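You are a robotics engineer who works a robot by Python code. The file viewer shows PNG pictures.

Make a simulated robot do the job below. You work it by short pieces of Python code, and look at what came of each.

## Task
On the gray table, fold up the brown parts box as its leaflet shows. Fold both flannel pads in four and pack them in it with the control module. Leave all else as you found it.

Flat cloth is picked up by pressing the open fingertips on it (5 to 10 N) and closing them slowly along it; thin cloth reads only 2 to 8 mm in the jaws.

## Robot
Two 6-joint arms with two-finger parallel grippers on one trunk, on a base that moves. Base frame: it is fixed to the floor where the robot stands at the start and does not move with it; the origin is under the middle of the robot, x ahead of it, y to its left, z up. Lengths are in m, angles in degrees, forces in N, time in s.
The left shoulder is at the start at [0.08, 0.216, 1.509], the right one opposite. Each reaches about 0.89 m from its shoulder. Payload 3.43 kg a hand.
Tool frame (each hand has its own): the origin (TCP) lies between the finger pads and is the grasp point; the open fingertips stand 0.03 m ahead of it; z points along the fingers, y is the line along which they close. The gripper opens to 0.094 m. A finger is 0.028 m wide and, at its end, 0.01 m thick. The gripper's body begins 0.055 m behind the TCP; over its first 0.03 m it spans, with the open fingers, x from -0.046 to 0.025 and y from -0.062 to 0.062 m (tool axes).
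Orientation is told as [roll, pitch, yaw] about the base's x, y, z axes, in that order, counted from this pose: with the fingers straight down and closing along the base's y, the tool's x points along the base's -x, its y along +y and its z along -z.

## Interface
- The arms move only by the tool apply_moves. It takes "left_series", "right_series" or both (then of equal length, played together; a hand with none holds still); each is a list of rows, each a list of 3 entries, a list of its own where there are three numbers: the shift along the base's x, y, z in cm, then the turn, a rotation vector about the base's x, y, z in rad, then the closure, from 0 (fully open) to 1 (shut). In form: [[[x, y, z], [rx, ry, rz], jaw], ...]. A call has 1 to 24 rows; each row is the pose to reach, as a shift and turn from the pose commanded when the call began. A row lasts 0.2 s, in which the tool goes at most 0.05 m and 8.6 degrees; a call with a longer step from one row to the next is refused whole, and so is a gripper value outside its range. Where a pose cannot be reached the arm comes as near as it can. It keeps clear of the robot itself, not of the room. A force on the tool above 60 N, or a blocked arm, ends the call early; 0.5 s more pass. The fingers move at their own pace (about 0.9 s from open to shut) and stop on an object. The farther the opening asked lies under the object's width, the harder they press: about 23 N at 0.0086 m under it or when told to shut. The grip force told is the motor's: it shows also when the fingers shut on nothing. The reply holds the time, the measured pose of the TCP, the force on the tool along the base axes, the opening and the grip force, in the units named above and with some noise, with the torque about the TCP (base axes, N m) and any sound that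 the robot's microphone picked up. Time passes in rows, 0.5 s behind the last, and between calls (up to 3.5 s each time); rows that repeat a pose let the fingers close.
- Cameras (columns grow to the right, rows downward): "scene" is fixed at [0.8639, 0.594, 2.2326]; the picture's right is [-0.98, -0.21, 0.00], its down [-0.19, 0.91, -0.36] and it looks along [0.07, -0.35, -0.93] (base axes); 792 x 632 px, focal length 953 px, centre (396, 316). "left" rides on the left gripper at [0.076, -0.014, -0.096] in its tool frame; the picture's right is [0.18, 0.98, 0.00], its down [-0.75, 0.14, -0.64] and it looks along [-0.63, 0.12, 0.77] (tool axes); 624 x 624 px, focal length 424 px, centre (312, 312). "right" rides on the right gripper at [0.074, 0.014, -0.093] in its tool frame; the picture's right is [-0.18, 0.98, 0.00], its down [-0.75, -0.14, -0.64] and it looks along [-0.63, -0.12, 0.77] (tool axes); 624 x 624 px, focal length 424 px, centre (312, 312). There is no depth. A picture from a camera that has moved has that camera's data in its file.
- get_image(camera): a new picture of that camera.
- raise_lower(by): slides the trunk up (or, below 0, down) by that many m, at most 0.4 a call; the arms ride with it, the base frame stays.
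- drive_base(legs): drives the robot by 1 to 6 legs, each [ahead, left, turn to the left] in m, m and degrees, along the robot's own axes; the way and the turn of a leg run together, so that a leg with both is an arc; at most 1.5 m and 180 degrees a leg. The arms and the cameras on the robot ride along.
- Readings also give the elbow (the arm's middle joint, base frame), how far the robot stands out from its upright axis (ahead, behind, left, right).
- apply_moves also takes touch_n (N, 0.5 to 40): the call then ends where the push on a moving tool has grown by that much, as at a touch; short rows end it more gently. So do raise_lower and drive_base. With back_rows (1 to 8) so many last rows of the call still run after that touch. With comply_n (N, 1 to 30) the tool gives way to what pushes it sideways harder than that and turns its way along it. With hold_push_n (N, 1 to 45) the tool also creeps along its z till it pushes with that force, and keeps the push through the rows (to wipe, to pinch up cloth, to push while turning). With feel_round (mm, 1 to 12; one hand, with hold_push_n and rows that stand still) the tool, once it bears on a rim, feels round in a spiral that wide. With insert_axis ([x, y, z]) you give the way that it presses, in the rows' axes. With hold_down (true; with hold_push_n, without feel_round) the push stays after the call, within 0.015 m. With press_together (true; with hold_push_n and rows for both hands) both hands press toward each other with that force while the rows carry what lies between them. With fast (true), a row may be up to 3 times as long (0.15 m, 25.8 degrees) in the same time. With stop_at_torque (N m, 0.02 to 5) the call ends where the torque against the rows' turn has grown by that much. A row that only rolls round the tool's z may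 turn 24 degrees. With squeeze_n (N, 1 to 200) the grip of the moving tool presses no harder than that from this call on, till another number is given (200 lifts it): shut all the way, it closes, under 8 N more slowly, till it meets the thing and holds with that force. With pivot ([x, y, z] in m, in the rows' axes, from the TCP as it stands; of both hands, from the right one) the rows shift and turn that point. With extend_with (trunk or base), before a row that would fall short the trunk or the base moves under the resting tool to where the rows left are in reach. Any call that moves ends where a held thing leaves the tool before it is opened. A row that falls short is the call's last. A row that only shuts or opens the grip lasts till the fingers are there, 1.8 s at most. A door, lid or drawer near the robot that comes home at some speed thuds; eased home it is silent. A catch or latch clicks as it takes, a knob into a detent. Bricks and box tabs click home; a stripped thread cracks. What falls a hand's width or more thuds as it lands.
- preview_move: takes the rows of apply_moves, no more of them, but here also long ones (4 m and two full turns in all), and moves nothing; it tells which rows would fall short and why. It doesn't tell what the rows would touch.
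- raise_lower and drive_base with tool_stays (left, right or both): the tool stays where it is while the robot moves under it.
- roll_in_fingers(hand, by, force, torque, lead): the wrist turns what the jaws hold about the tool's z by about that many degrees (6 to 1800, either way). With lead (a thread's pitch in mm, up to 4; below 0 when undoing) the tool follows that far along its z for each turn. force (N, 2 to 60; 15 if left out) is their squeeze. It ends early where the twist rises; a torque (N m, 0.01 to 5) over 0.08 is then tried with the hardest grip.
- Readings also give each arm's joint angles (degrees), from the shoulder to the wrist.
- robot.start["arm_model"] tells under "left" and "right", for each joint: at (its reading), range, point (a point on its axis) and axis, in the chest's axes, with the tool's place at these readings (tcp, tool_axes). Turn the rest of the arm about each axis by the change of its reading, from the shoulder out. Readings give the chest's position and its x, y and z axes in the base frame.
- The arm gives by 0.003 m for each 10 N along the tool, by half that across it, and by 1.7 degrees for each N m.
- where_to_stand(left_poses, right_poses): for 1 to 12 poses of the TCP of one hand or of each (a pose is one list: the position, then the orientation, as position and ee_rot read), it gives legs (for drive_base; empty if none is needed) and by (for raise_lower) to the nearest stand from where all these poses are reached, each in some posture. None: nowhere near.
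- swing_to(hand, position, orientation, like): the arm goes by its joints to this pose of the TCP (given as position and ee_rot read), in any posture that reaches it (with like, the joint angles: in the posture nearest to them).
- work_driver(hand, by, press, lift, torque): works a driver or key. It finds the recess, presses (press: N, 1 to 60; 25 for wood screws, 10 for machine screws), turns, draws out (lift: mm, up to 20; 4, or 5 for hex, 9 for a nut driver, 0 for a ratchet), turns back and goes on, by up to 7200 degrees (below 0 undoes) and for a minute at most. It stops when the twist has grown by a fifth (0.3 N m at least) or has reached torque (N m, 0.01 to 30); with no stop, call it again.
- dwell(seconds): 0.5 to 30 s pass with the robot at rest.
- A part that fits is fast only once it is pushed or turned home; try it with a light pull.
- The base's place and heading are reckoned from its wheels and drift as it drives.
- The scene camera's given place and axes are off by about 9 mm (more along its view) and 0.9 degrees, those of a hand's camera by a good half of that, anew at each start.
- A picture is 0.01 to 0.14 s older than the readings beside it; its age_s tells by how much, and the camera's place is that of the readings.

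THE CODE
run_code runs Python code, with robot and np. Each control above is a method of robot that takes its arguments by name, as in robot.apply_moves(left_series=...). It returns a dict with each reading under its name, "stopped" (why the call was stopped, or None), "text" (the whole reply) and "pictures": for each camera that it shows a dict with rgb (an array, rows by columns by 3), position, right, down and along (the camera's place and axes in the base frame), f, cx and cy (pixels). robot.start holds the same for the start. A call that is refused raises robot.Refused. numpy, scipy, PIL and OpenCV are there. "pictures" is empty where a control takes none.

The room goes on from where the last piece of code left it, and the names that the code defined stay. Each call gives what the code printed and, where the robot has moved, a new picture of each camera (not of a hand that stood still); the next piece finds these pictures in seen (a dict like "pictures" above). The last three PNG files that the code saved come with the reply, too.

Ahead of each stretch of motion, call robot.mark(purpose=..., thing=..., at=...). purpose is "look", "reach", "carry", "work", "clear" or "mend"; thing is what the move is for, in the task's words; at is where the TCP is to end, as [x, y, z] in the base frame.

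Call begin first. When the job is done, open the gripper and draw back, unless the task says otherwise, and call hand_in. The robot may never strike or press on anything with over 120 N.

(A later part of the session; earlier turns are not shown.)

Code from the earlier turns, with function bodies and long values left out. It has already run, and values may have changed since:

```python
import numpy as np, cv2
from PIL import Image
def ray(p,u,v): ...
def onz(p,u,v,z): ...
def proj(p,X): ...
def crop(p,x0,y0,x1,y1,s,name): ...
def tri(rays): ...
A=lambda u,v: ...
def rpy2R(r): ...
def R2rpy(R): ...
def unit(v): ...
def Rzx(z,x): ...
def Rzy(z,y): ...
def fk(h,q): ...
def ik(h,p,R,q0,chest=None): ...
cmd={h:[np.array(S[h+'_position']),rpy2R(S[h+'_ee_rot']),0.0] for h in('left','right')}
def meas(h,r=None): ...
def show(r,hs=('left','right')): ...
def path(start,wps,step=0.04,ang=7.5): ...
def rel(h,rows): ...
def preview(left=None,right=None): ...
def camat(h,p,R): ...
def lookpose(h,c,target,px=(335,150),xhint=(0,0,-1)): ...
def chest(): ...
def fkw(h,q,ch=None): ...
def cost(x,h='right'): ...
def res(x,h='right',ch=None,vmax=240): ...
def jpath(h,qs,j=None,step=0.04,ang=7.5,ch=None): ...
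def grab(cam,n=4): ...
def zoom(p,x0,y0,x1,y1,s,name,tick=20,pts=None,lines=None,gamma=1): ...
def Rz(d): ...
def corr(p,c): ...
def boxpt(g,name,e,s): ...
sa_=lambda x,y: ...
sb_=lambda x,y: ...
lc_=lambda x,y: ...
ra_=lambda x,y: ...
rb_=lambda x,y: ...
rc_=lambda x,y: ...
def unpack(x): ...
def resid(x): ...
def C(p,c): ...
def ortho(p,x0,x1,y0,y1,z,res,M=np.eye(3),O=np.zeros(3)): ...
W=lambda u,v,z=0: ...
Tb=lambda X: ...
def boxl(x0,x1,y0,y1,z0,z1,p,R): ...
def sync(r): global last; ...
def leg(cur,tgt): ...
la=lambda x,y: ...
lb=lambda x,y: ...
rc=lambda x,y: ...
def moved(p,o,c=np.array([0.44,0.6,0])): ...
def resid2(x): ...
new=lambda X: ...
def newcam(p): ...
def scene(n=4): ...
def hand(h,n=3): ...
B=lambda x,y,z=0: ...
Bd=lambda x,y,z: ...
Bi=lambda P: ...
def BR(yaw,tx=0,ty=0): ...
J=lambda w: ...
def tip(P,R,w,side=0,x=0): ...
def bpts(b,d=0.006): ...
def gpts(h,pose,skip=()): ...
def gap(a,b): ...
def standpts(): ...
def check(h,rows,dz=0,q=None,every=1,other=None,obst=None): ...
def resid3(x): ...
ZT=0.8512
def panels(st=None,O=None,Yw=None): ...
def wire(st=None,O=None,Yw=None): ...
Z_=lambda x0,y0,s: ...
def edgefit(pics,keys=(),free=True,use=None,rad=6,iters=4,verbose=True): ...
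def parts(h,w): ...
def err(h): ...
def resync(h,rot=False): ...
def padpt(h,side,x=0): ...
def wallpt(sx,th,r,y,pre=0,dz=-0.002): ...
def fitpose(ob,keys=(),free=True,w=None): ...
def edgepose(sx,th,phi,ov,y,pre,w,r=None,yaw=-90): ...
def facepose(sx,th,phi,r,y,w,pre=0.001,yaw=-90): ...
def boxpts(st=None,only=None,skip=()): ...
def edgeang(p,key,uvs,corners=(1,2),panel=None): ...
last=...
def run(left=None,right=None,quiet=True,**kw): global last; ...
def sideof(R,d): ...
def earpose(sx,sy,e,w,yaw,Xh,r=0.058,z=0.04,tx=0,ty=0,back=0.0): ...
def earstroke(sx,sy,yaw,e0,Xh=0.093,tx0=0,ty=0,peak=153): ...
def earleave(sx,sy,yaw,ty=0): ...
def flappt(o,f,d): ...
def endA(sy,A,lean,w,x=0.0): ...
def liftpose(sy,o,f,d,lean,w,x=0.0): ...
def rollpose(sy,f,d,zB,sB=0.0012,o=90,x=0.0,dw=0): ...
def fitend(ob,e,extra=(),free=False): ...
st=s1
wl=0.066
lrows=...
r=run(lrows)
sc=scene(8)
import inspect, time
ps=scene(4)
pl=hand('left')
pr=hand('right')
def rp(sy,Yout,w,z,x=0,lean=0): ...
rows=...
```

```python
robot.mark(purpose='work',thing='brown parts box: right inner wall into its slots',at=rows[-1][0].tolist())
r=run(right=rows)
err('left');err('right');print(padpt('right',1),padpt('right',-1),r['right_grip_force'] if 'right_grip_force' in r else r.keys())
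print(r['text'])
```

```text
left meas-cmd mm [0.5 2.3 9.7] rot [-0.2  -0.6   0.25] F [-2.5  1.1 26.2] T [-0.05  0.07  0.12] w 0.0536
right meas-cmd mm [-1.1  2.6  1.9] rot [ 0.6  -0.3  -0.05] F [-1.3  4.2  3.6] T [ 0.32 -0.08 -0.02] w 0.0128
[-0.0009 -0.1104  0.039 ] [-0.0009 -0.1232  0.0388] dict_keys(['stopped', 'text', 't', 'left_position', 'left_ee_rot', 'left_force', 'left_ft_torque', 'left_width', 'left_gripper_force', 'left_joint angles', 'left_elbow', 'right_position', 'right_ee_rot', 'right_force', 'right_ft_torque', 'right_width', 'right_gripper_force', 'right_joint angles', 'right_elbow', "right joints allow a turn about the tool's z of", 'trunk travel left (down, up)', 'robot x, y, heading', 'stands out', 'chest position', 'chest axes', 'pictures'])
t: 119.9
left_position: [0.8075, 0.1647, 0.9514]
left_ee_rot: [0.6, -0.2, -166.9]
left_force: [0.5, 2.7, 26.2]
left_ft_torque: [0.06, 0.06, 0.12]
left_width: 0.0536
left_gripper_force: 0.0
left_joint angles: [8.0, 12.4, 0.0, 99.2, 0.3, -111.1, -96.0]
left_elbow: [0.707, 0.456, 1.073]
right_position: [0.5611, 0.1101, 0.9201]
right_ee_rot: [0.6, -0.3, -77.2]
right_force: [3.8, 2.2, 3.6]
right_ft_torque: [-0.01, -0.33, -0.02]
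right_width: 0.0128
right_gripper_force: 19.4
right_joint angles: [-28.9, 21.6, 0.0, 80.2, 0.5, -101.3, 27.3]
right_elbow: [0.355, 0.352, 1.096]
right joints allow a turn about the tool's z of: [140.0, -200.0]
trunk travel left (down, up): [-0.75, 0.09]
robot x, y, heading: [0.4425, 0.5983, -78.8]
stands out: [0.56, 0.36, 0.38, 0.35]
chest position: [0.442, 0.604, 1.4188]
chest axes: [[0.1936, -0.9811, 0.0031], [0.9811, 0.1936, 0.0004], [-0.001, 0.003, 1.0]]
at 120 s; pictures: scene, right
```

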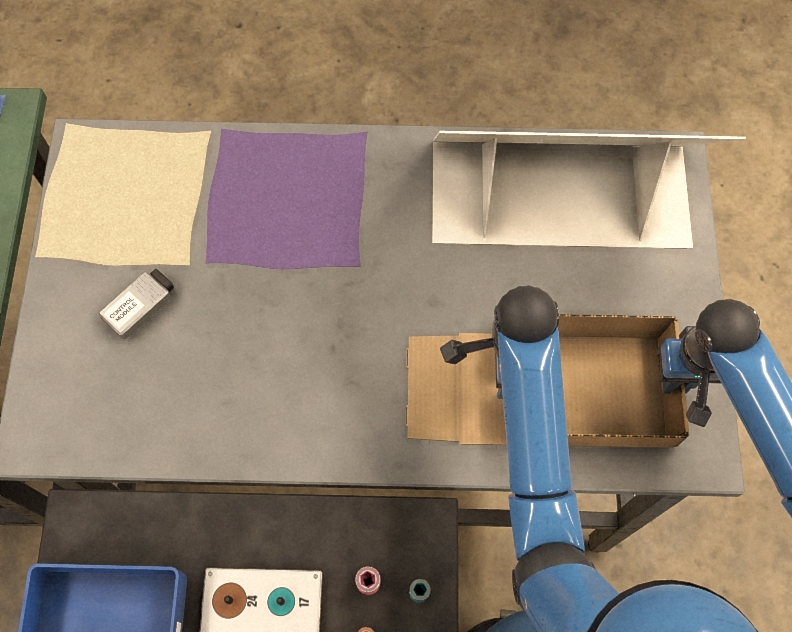

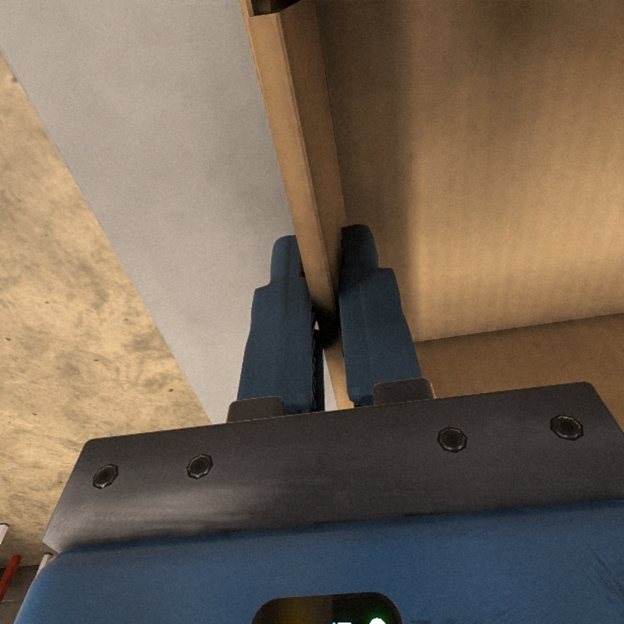

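```python
pr=hand('right',5);ps=scene(6)
s2=dict(st,oR=90,sR=87,iR=87,wF=86,wN=87)
zoom(pr,220,0,440,240,4,'a.png',gamma=0.7)
zoom(pr,220,0,440,240,4,'b.png',lines=wire(s2),gamma=0.7)
zoom(ps,560,290,740,470,5,'c.png',gamma=0.8)
```

```text
at 120 s; pictures: a.png, b.png, c.png
```

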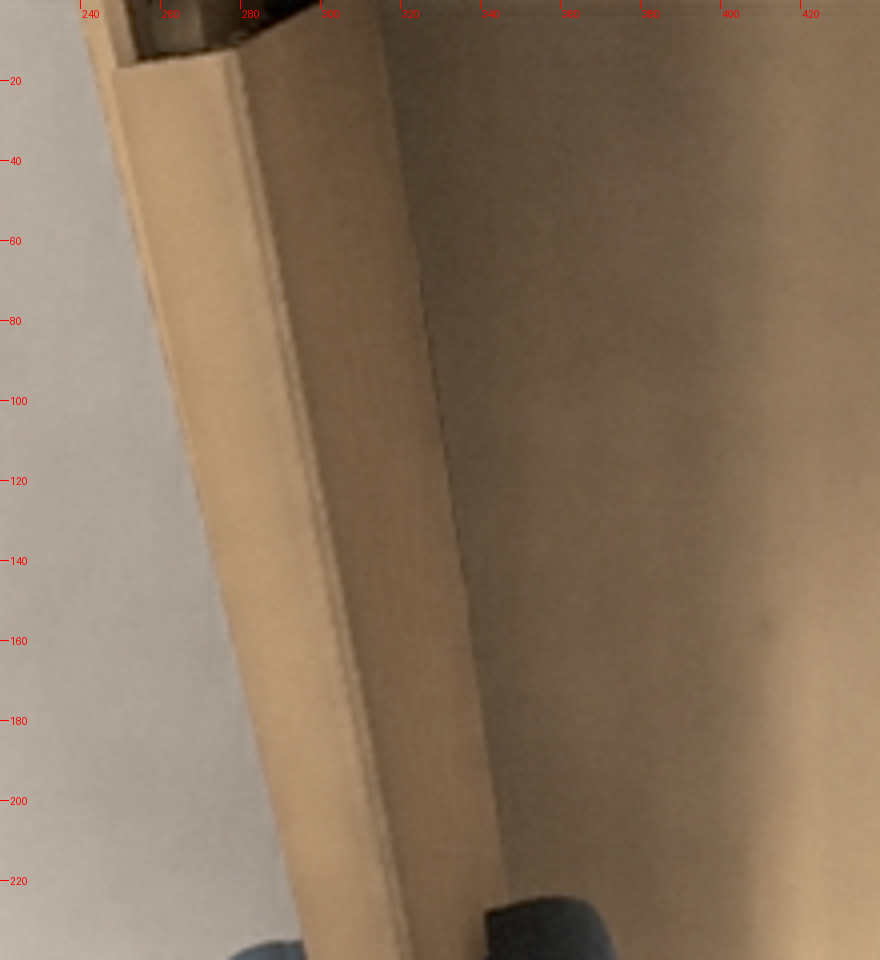

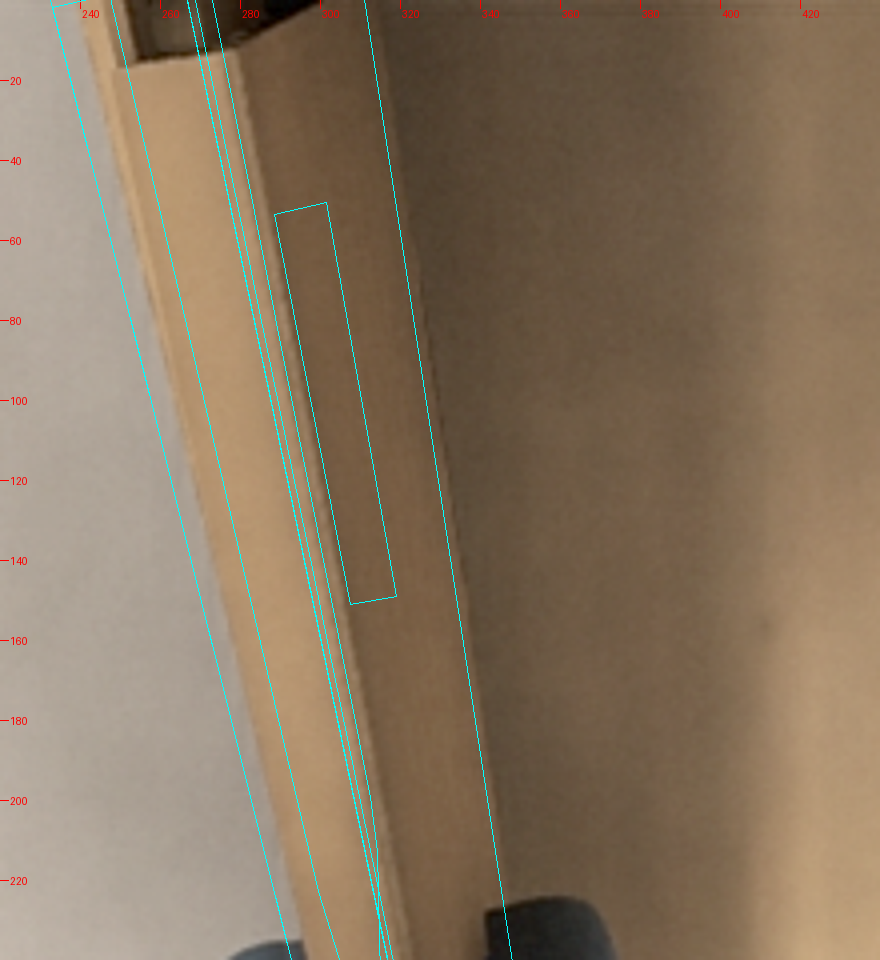

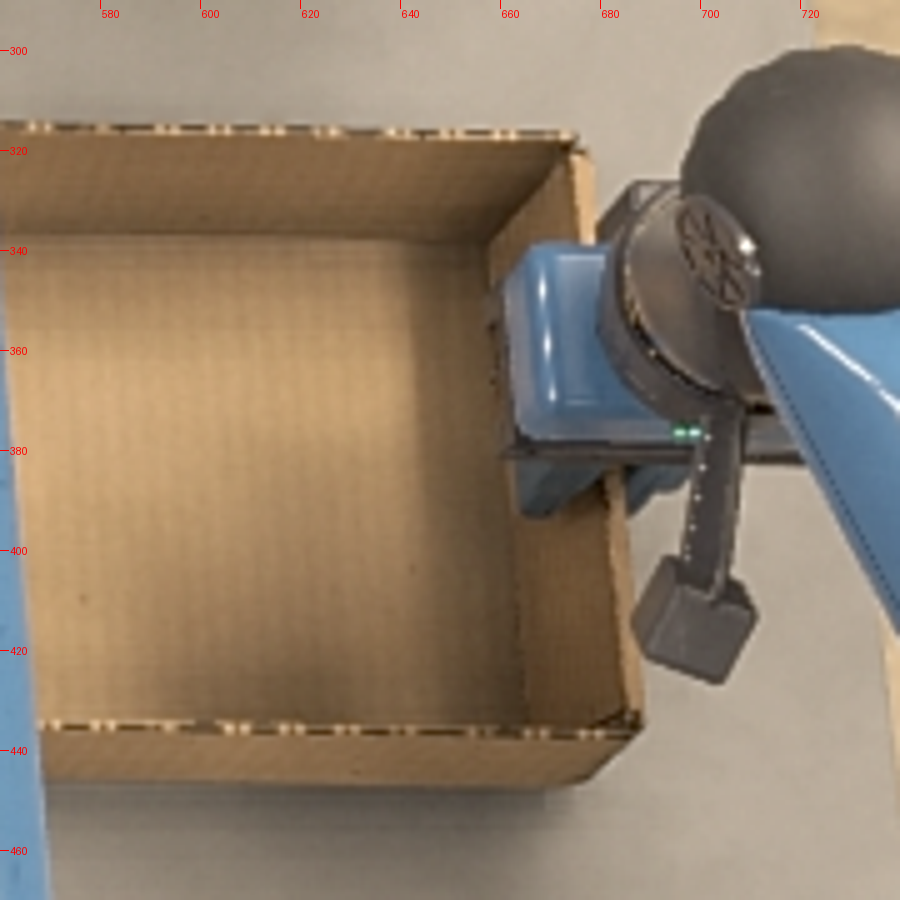

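```python
pl=hand('left',5)
zoom(ps,390,310,520,460,6,'a.png',lines=wire(s2),gamma=0.8)
zoom(ps,560,290,740,470,5,'c.png',lines=wire(s2),gamma=0.8)
zoom(pl,0,0,624,380,1.7,'b.png',lines=wire(s2),gamma=0.8,tick=40)
```

```text
at 120 s; pictures: a.png, c.png, b.png
```

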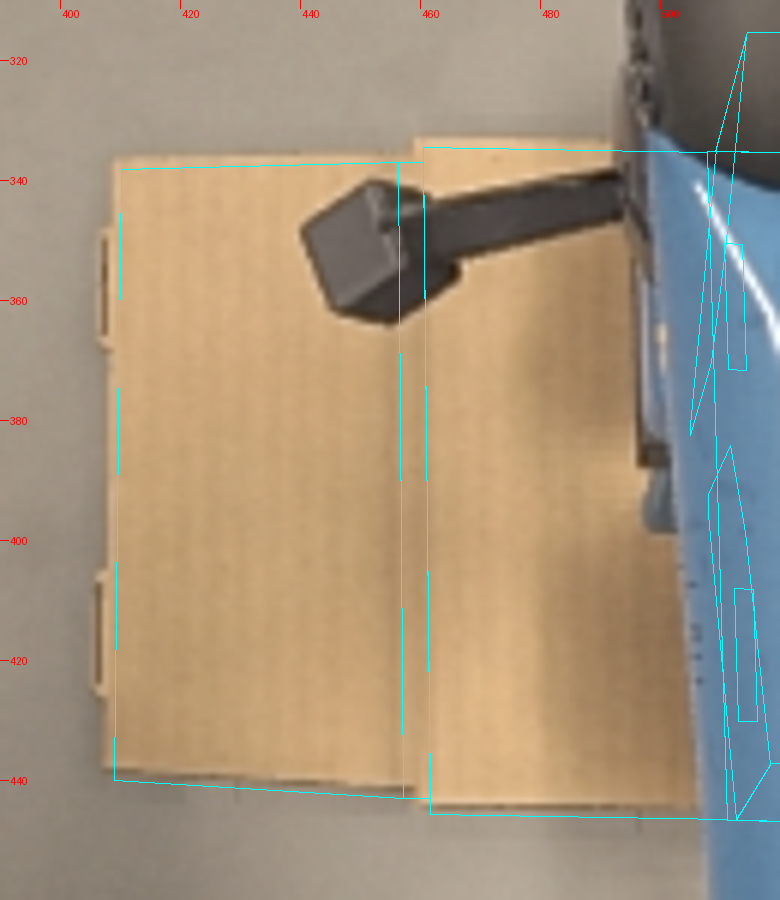

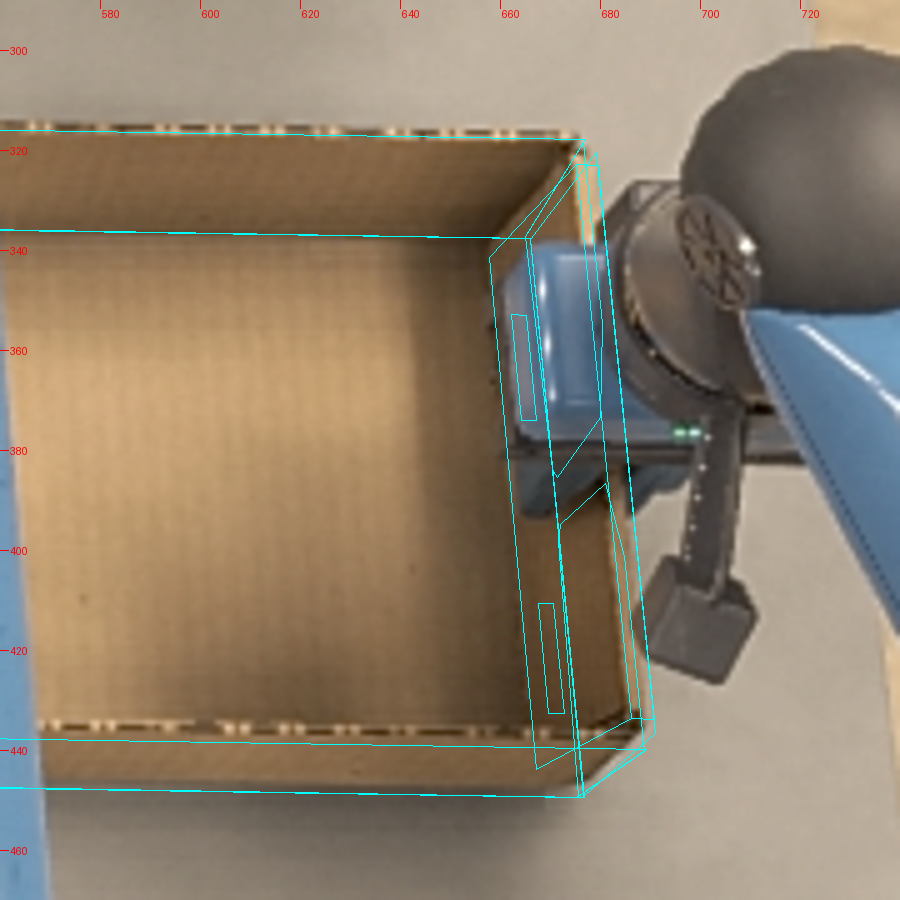

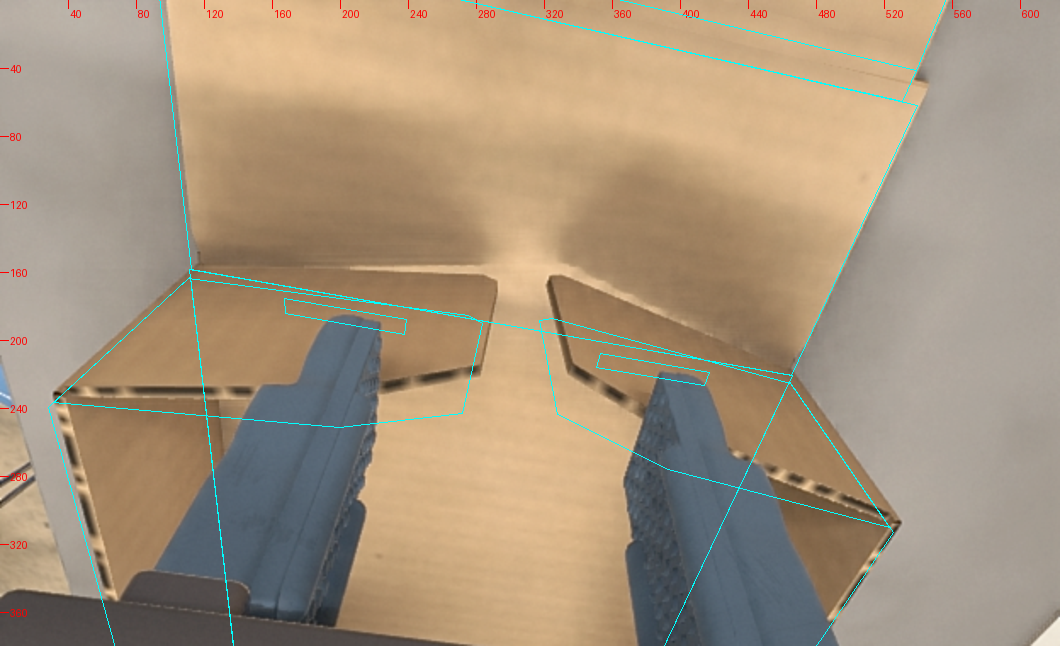

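```python
ob=[(ps,'iL',2,(409.0,336.3)),(ps,'iL',1,(407.2,438.0)),(ps,'oL',2,(459.0,333.0)),(ps,'oL',1,(459.7,443.8)),(pl,'oL',2,(546,50)),(pl,'oL',0,(113,155)),(pl,'oL',3,(466,213)),
    (ps,'wF',1,(675,317)),(ps,'wN',1,(687,437)),(pl,'wN',2,(34,229)),(pl,'wF',2,(529,306))]
s3,O3,Y3=fitpose(ob,['wN','wF'])
```

```text
res [-1.3  1.9 -0.5  2.  -0.9  1.4 -0.4  1.7 -0.2  1.4 -0.3 -3.6  3.3  1.2 -0.5  0.9 -0.3  0.8 -0.3  2.9  0.2 -0.1] move [0.0007 0.0037 0.    ] 0.12 {'wN': 88.6, 'wF': 87.0}
at 120 s; pictures: none, as the robot has not moved
```

```python
BO,BY=O3,Y3;st.update(wN=88.6,wF=87)
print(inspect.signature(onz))
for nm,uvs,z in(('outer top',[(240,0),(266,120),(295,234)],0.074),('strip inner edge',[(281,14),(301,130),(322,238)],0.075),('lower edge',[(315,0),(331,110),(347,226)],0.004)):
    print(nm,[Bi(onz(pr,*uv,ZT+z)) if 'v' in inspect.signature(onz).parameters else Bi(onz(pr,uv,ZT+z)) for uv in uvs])
print(padpt('right',1),padpt('right',-1))
```

```text
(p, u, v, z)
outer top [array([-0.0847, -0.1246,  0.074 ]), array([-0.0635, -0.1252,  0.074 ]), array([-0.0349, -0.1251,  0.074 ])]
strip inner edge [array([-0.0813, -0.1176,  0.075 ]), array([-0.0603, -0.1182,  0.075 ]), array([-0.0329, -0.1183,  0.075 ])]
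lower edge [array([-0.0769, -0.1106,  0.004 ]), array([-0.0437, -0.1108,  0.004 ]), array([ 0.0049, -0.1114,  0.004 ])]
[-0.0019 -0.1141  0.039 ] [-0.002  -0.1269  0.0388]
at 120 s; pictures: none, as the robot has not moved
```

```python
R=BR(0)
def tp(Y,ztip,w,x=0,R=R): return (B(x,Y,ztip+0.03),R,J(w))
rows=[tp(-0.1205,0.039,0.018,-0.001),tp(-0.1185,0.038,0.021),tp(-0.118,0.026,0.021),tp(-0.118,0.013,0.021),tp(-0.119,0.012,0.012),tp(-0.120,0.012,0.0),tp(-0.1205,0.012,0.0),tp(-0.1205,0.012,0.0)]
pL=cmd['left'];rowsL=path(tuple(pL),[(pL[0]+[0,0,0.003],None,None,3)])
robot.mark(purpose='work',thing='brown parts box: right inner wall into its slots',at=rows[-1][0].tolist())
r=run(right=rows,left=rowsL)
err('left');err('right');print(padpt('right',1),padpt('right',-1),r['right_gripper_force'])
```

```text
left meas-cmd mm [0.4 1.6 6.7] rot [ 0.   -0.6   0.25] F [-2.1  2.1 20. ] T [ 0.01 -0.12  0.09] w 0.0531
right meas-cmd mm [-0.8 -0.3  4.9] rot [ 0.1  -0.3  -0.17] F [-1.4 -2.  11.4] T [ 0.21 -0.01 -0.01] w 0.0129
[-0.0006 -0.1143  0.0169] [-0.0006 -0.1272  0.0169] 22.4
at 122 s; pictures: scene, right
```

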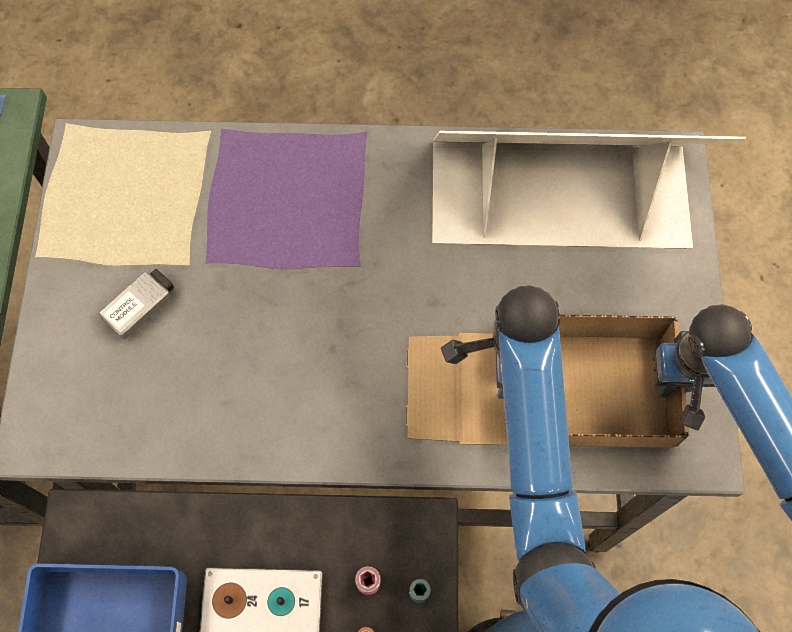

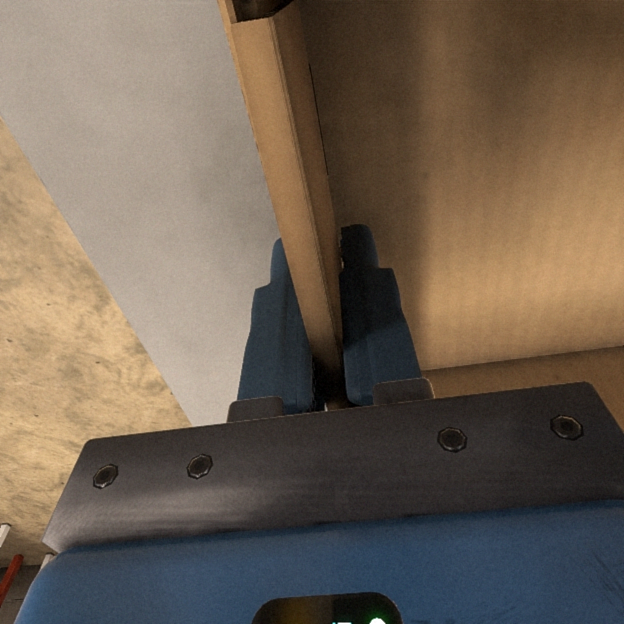

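```python
pr=hand('right',6);ps=scene(6)
zoom(pr,200,0,420,280,3.5,'a.png',gamma=0.6)
zoom(pr,290,40,360,200,7,'b.png',gamma=0.5,tick=10)
zoom(ps,630,300,720,460,6,'c.png',gamma=0.7)
for nm,uvs,z in(('outer top',[(218,0),(254,140),(282,240)],0.074),('strip inner edge',[(272,20),(297,150),(320,270)],0.075),('dark line',[(310,65),(319,120),(327,173)],0.002)):
    print(nm,[Bi(onz(pr,*uv,ZT+z)) for uv in uvs])
```

```text
outer top [array([-0.085 , -0.1246,  0.074 ]), array([-0.0652, -0.1249,  0.074 ]), array([-0.045 , -0.1248,  0.074 ])]
strip inner edge [array([-0.0813, -0.1176,  0.075 ]), array([-0.0625, -0.1179,  0.075 ]), array([-0.037 , -0.1185,  0.075 ])]
dark line [array([-0.0617, -0.1158,  0.002 ]), array([-0.0456, -0.1159,  0.002 ]), array([-0.0275, -0.1163,  0.002 ])]
at 122 s; pictures: a.png, b.png, c.png
```

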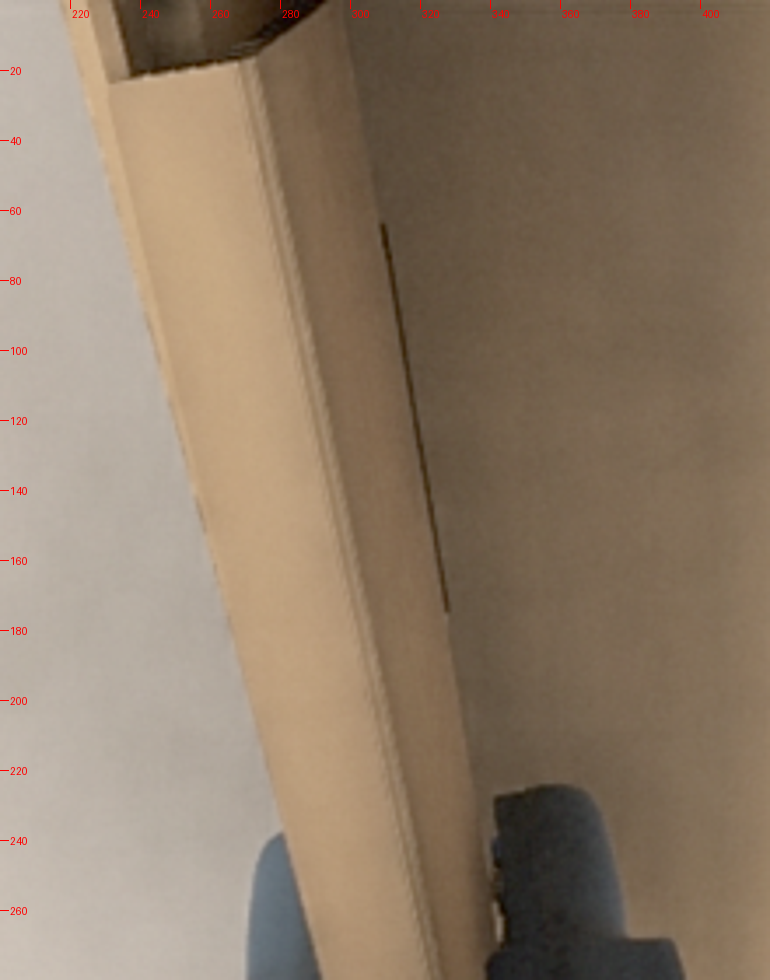

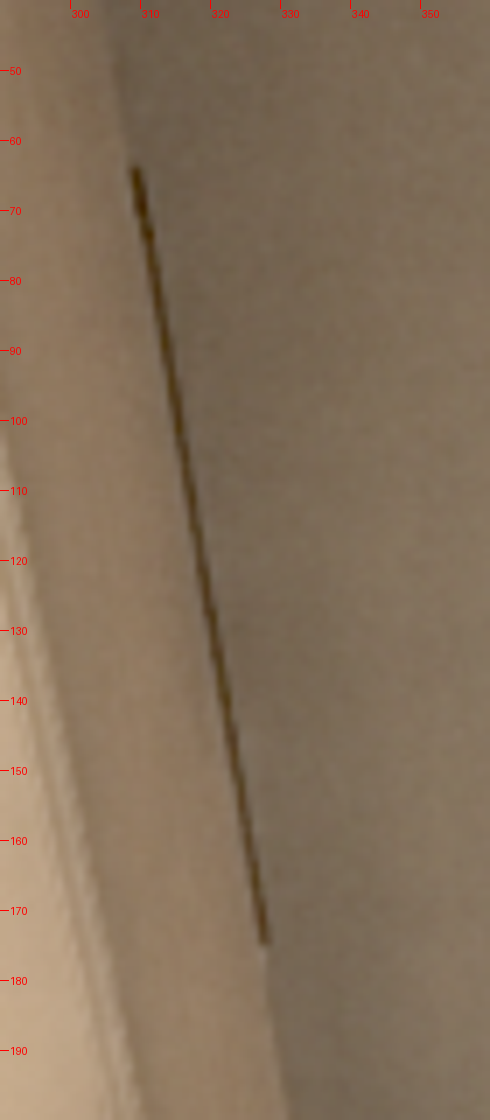

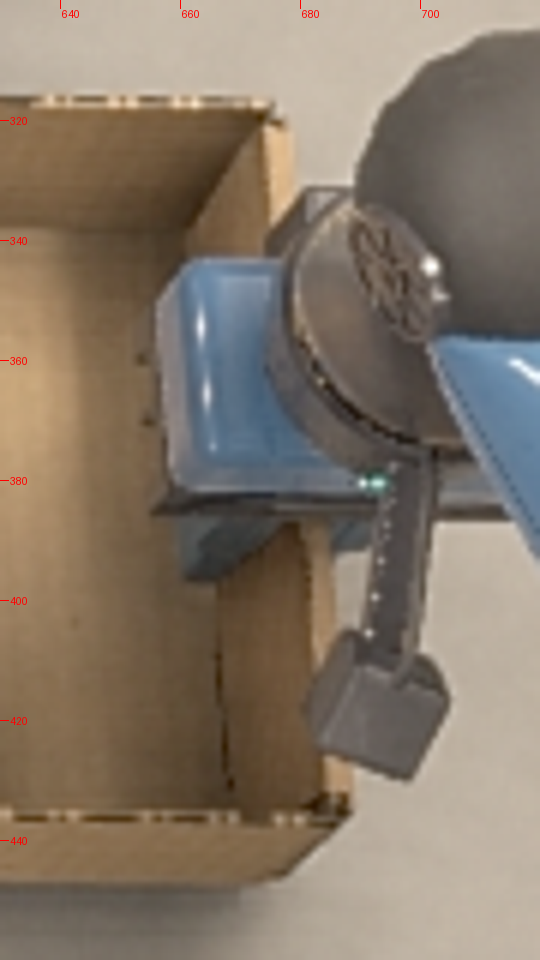

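```python
print(r['text'])
zoom(pr,240,210,420,430,5,'a.png',gamma=0.55,tick=10)
print(parts('right',0.0129))
```

```text
t: 121.7
left_position: [0.8069, 0.1646, 0.9514]
left_ee_rot: [0.6, 0.0, -166.9]
left_force: [1.6, 2.5, 20.0]
left_ft_torque: [-0.11, -0.04, 0.09]
left_width: 0.0531
left_gripper_force: 0.1
left_joint angles: [8.0, 12.3, 0.0, 99.2, 0.1, -111.1, -96.0]
left_elbow: [0.707, 0.456, 1.073]
right_position: [0.5614, 0.1088, 0.8981]
right_ee_rot: [0.1, -0.3, -77.2]
right_force: [-2.3, 0.9, 11.4]
right_ft_torque: [0.04, -0.21, -0.01]
right_width: 0.0129
right_gripper_force: 22.4
right_joint angles: [-29.1, 21.8, 0.0, 75.9, 0.0, -97.6, 27.4]
right_elbow: [0.356, 0.351, 1.096]
left joints allow a turn about the tool's z of: [70.0, -260.0]
right joints allow a turn about the tool's z of: [140.0, -200.0]
trunk travel left (down, up): [-0.75, 0.09]
robot x, y, heading: [0.4422, 0.5981, -78.9]
stands out: [0.56, 0.36, 0.38, 0.35]
chest position: [0.441, 0.6036, 1.4188]
chest axes: [[0.1929, -0.9812, 0.003], [0.9812, 0.193, 0.0009], [-0.0015, 0.0027, 1.0]]
{'f+': (-0.014, 0.014, 0.00645, 0.01645, 0.005, 0.03), 'f-': (-0.014, 0.014, -0.01645, -0.00645, 0.005, 0.03), 'F+': (-0.015, 0.015, 0.00645, 0.02245, -0.055, 0.005), 'F-': (-0.015, 0.015, -0.02245, -0.00645, -0.055, 0.005), 'body': (-0.025, 0.025, -0.052, 0.052, -0.12, -0.055), 'blk': (-0.046, -0.025, -0.017, 0.017, -0.105, -0.062), 'cam': (0.064, 0.1, -0.0010000000000000009, 0.033, -0.125, -0.085), 'wrist': (-0.038, 0.038, -0.038, 0.038, -0.245, -0.12), 'stalk': (0.025, 0.075, -0.002, 0.018000000000000002, -0.135, -0.105)}
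at 122 s; pictures: a.png
```

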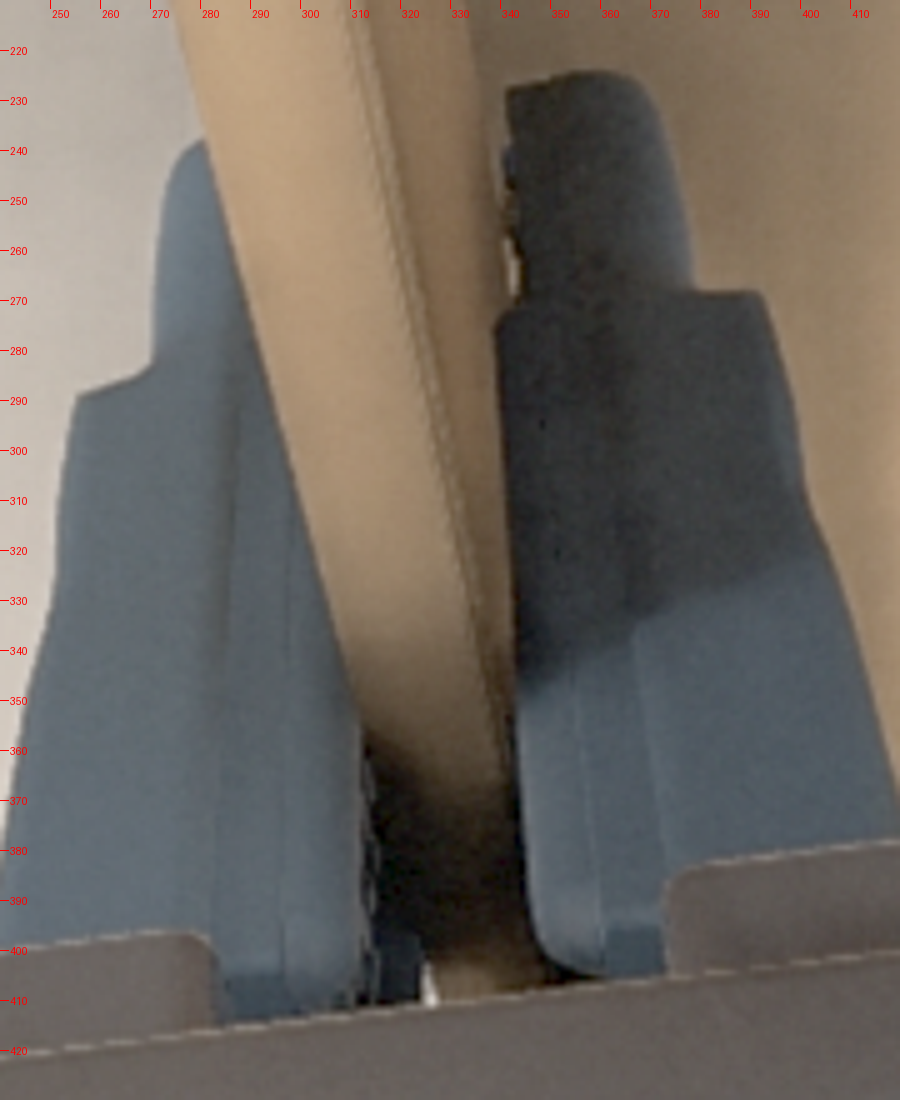

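```python
rows=[tp(-0.1205,z,0.0,-0.0005) for z in (0.008,0.004,0.001,0.0,0.0)]
robot.mark(purpose='work',thing='brown parts box: press the right roll down into its slots',at=rows[-1][0].tolist())
r=run(right=rows)
err('left');err('right');print(padpt('right',1),padpt('right',-1),r['right_gripper_force'])
```

```text
left meas-cmd mm [0.3 1.6 6.7] rot [ 0.   -0.7   0.25] F [ 0.6  3.  18.1] T [ 0.06 -0.09  0.08] w 0.0532
right meas-cmd mm [ 0.4 -0.5 11.3] rot [-0.   -0.6  -0.27] F [-2.8 -5.4 25.6] T [ 0.24 -0.1  -0.02] w 0.0129
[ 0.0003 -0.1145  0.0113] [ 0.0002 -0.1274  0.0113] 22.4
at 123 s; pictures: scene, right
```

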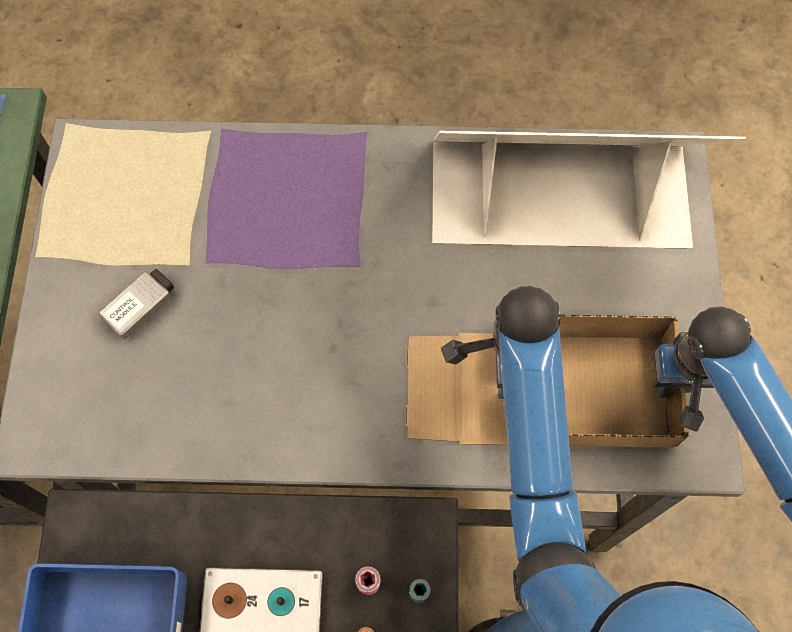

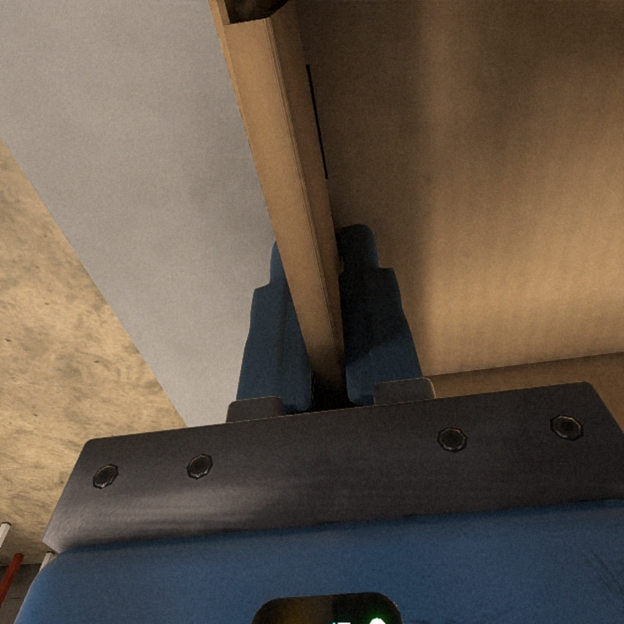

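```python
pr0=pr;pr=hand('right',8);ps=scene(8)
zoom(pr,190,0,370,200,5,'a.png',gamma=0.55,tick=10)
zoom(ps,640,395,700,450,14,'c.png',gamma=0.7,tick=10)
zoom(pr,240,210,420,430,4,'b.png',gamma=0.5,tick=10)
for nm,uvs,z in(('outer top',[(208,0),(248,140),(280,250)],0.074),('dark line',[(306,65),(310,65),(324,179),(328,178)],0.002)):
    print(nm,[Bi(onz(pr,*uv,ZT+z)) for uv in uvs])
```

```text
outer top [array([-0.085 , -0.1246,  0.074 ]), array([-0.0667, -0.1246,  0.074 ]), array([-0.0459, -0.1245,  0.074 ])]
dark line [array([-0.0621, -0.1165,  0.002 ]), array([-0.0619, -0.1153,  0.002 ]), array([-0.027 , -0.1172,  0.002 ]), array([-0.0271, -0.1158,  0.002 ])]
at 123 s; pictures: a.png, c.png, b.png
```

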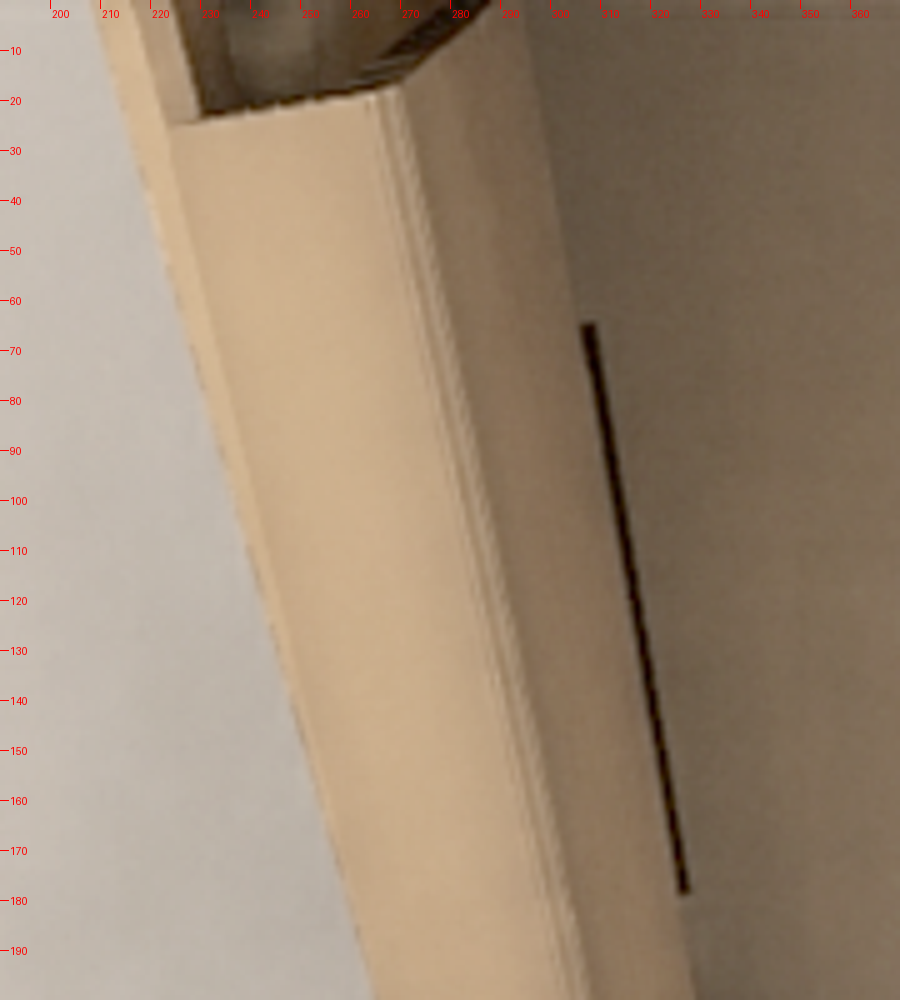

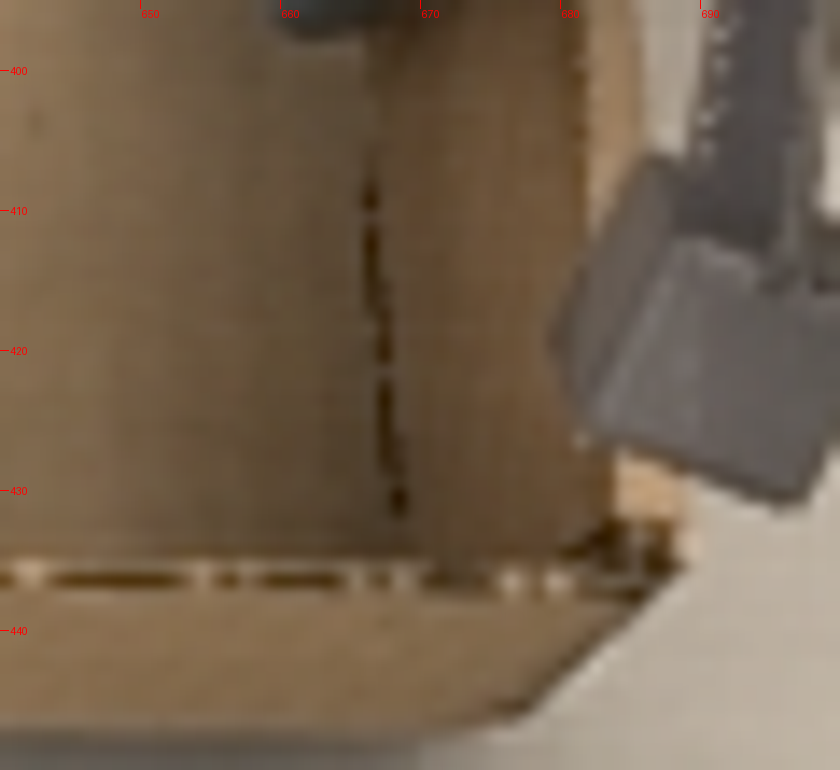

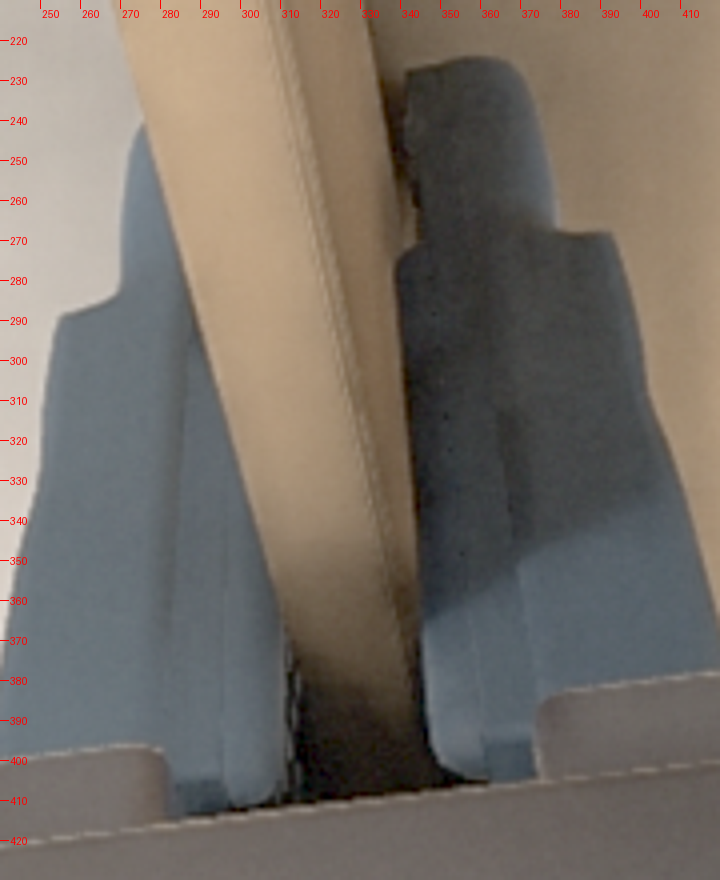

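```python
rows=[tp(-0.1207,0.006,0.0),tp(-0.1207,0.011,0.018),tp(-0.1195,0.014,0.024),tp(-0.119,0.02,0.025),tp(-0.119,0.026,0.025)]
robot.mark(purpose='work',thing='brown parts box: let the right roll go to see that it holds',at=rows[-1][0].tolist())
r=run(right=rows)
err('left');err('right');print(padpt('right',1),padpt('right',-1),r['right_gripper_force'])
```

```text
left meas-cmd mm [0.6 2.2 6.6] rot [-0.1  -0.5   0.25] F [-3.9  2.3 20.6] T [ 0.02 -0.1   0.07] w 0.0535
right meas-cmd mm [-0.9  0.7  0.1] rot [-0.   -0.1  -0.17] F [-0.4  0.8  0.2] T [ 0.17 -0.08 -0.07] w 0.0257
[-0.0008 -0.1055  0.0261] [-0.0009 -0.1312  0.0261] 1.3
at 125 s; pictures: scene, right
```

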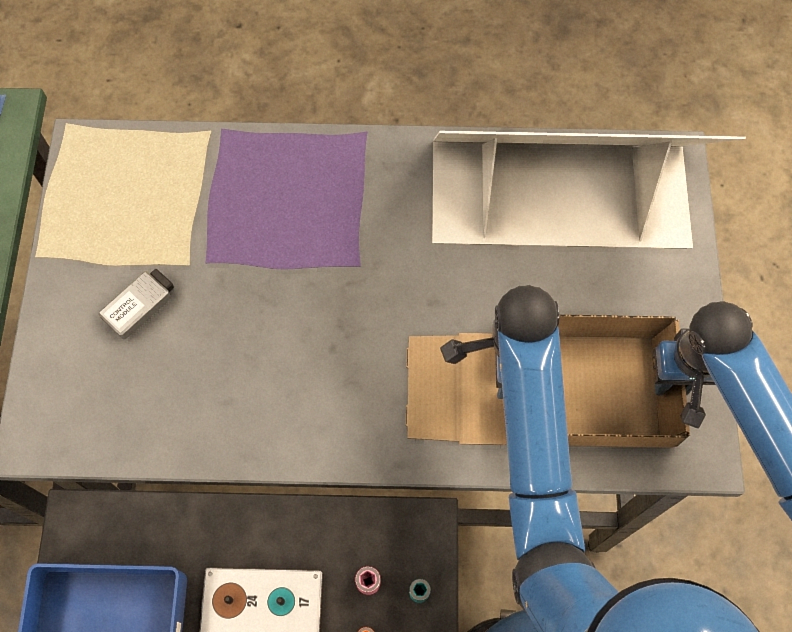

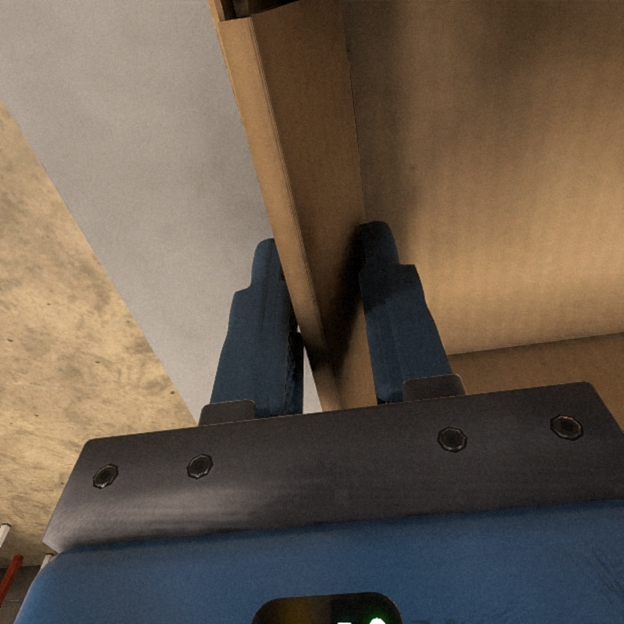

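```python
pr1=pr;pr=hand('right',8)
def fwire(h,w=None):
    p,R=meas(h);w=last[h+'_width'] if w is None else w;L=[]
    for s in(1,-1):
        L.append([p+R@np.array(v) for v in((0.014,s*w/2,-0.055),(0.014,s*w/2,0.03),(0.014,s*(w/2+0.01),0.03))])
        L.append([p+R@np.array(v) for v in((0.014,s*w/2,0.03),(-0.014,s*w/2,0.03),(-0.014,s*w/2,-0.055))])
    return L
zoom(pr,200,200,470,430,4,'a.png',gamma=0.55,tick=10,lines=fwire('right'))
zoom(pr,190,0,380,150,5,'b.png',gamma=0.55,tick=10)
pl=hand('left',6)
zoom(pl,80,170,520,410,2.5,'c.png',gamma=0.55,tick=20,lines=fwire('left'))
for uv in((212,24),(224,24),(263,18),(270,17)): print(Bi(onz(pr1,*uv,ZT+0.0745)))
```

```text
[-0.0824 -0.1249  0.0745]
[-0.0821 -0.1233  0.0745]
[-0.0818 -0.118   0.0745]
[-0.0817 -0.1171  0.0745]
at 125 s; pictures: a.png, b.png, c.png
```

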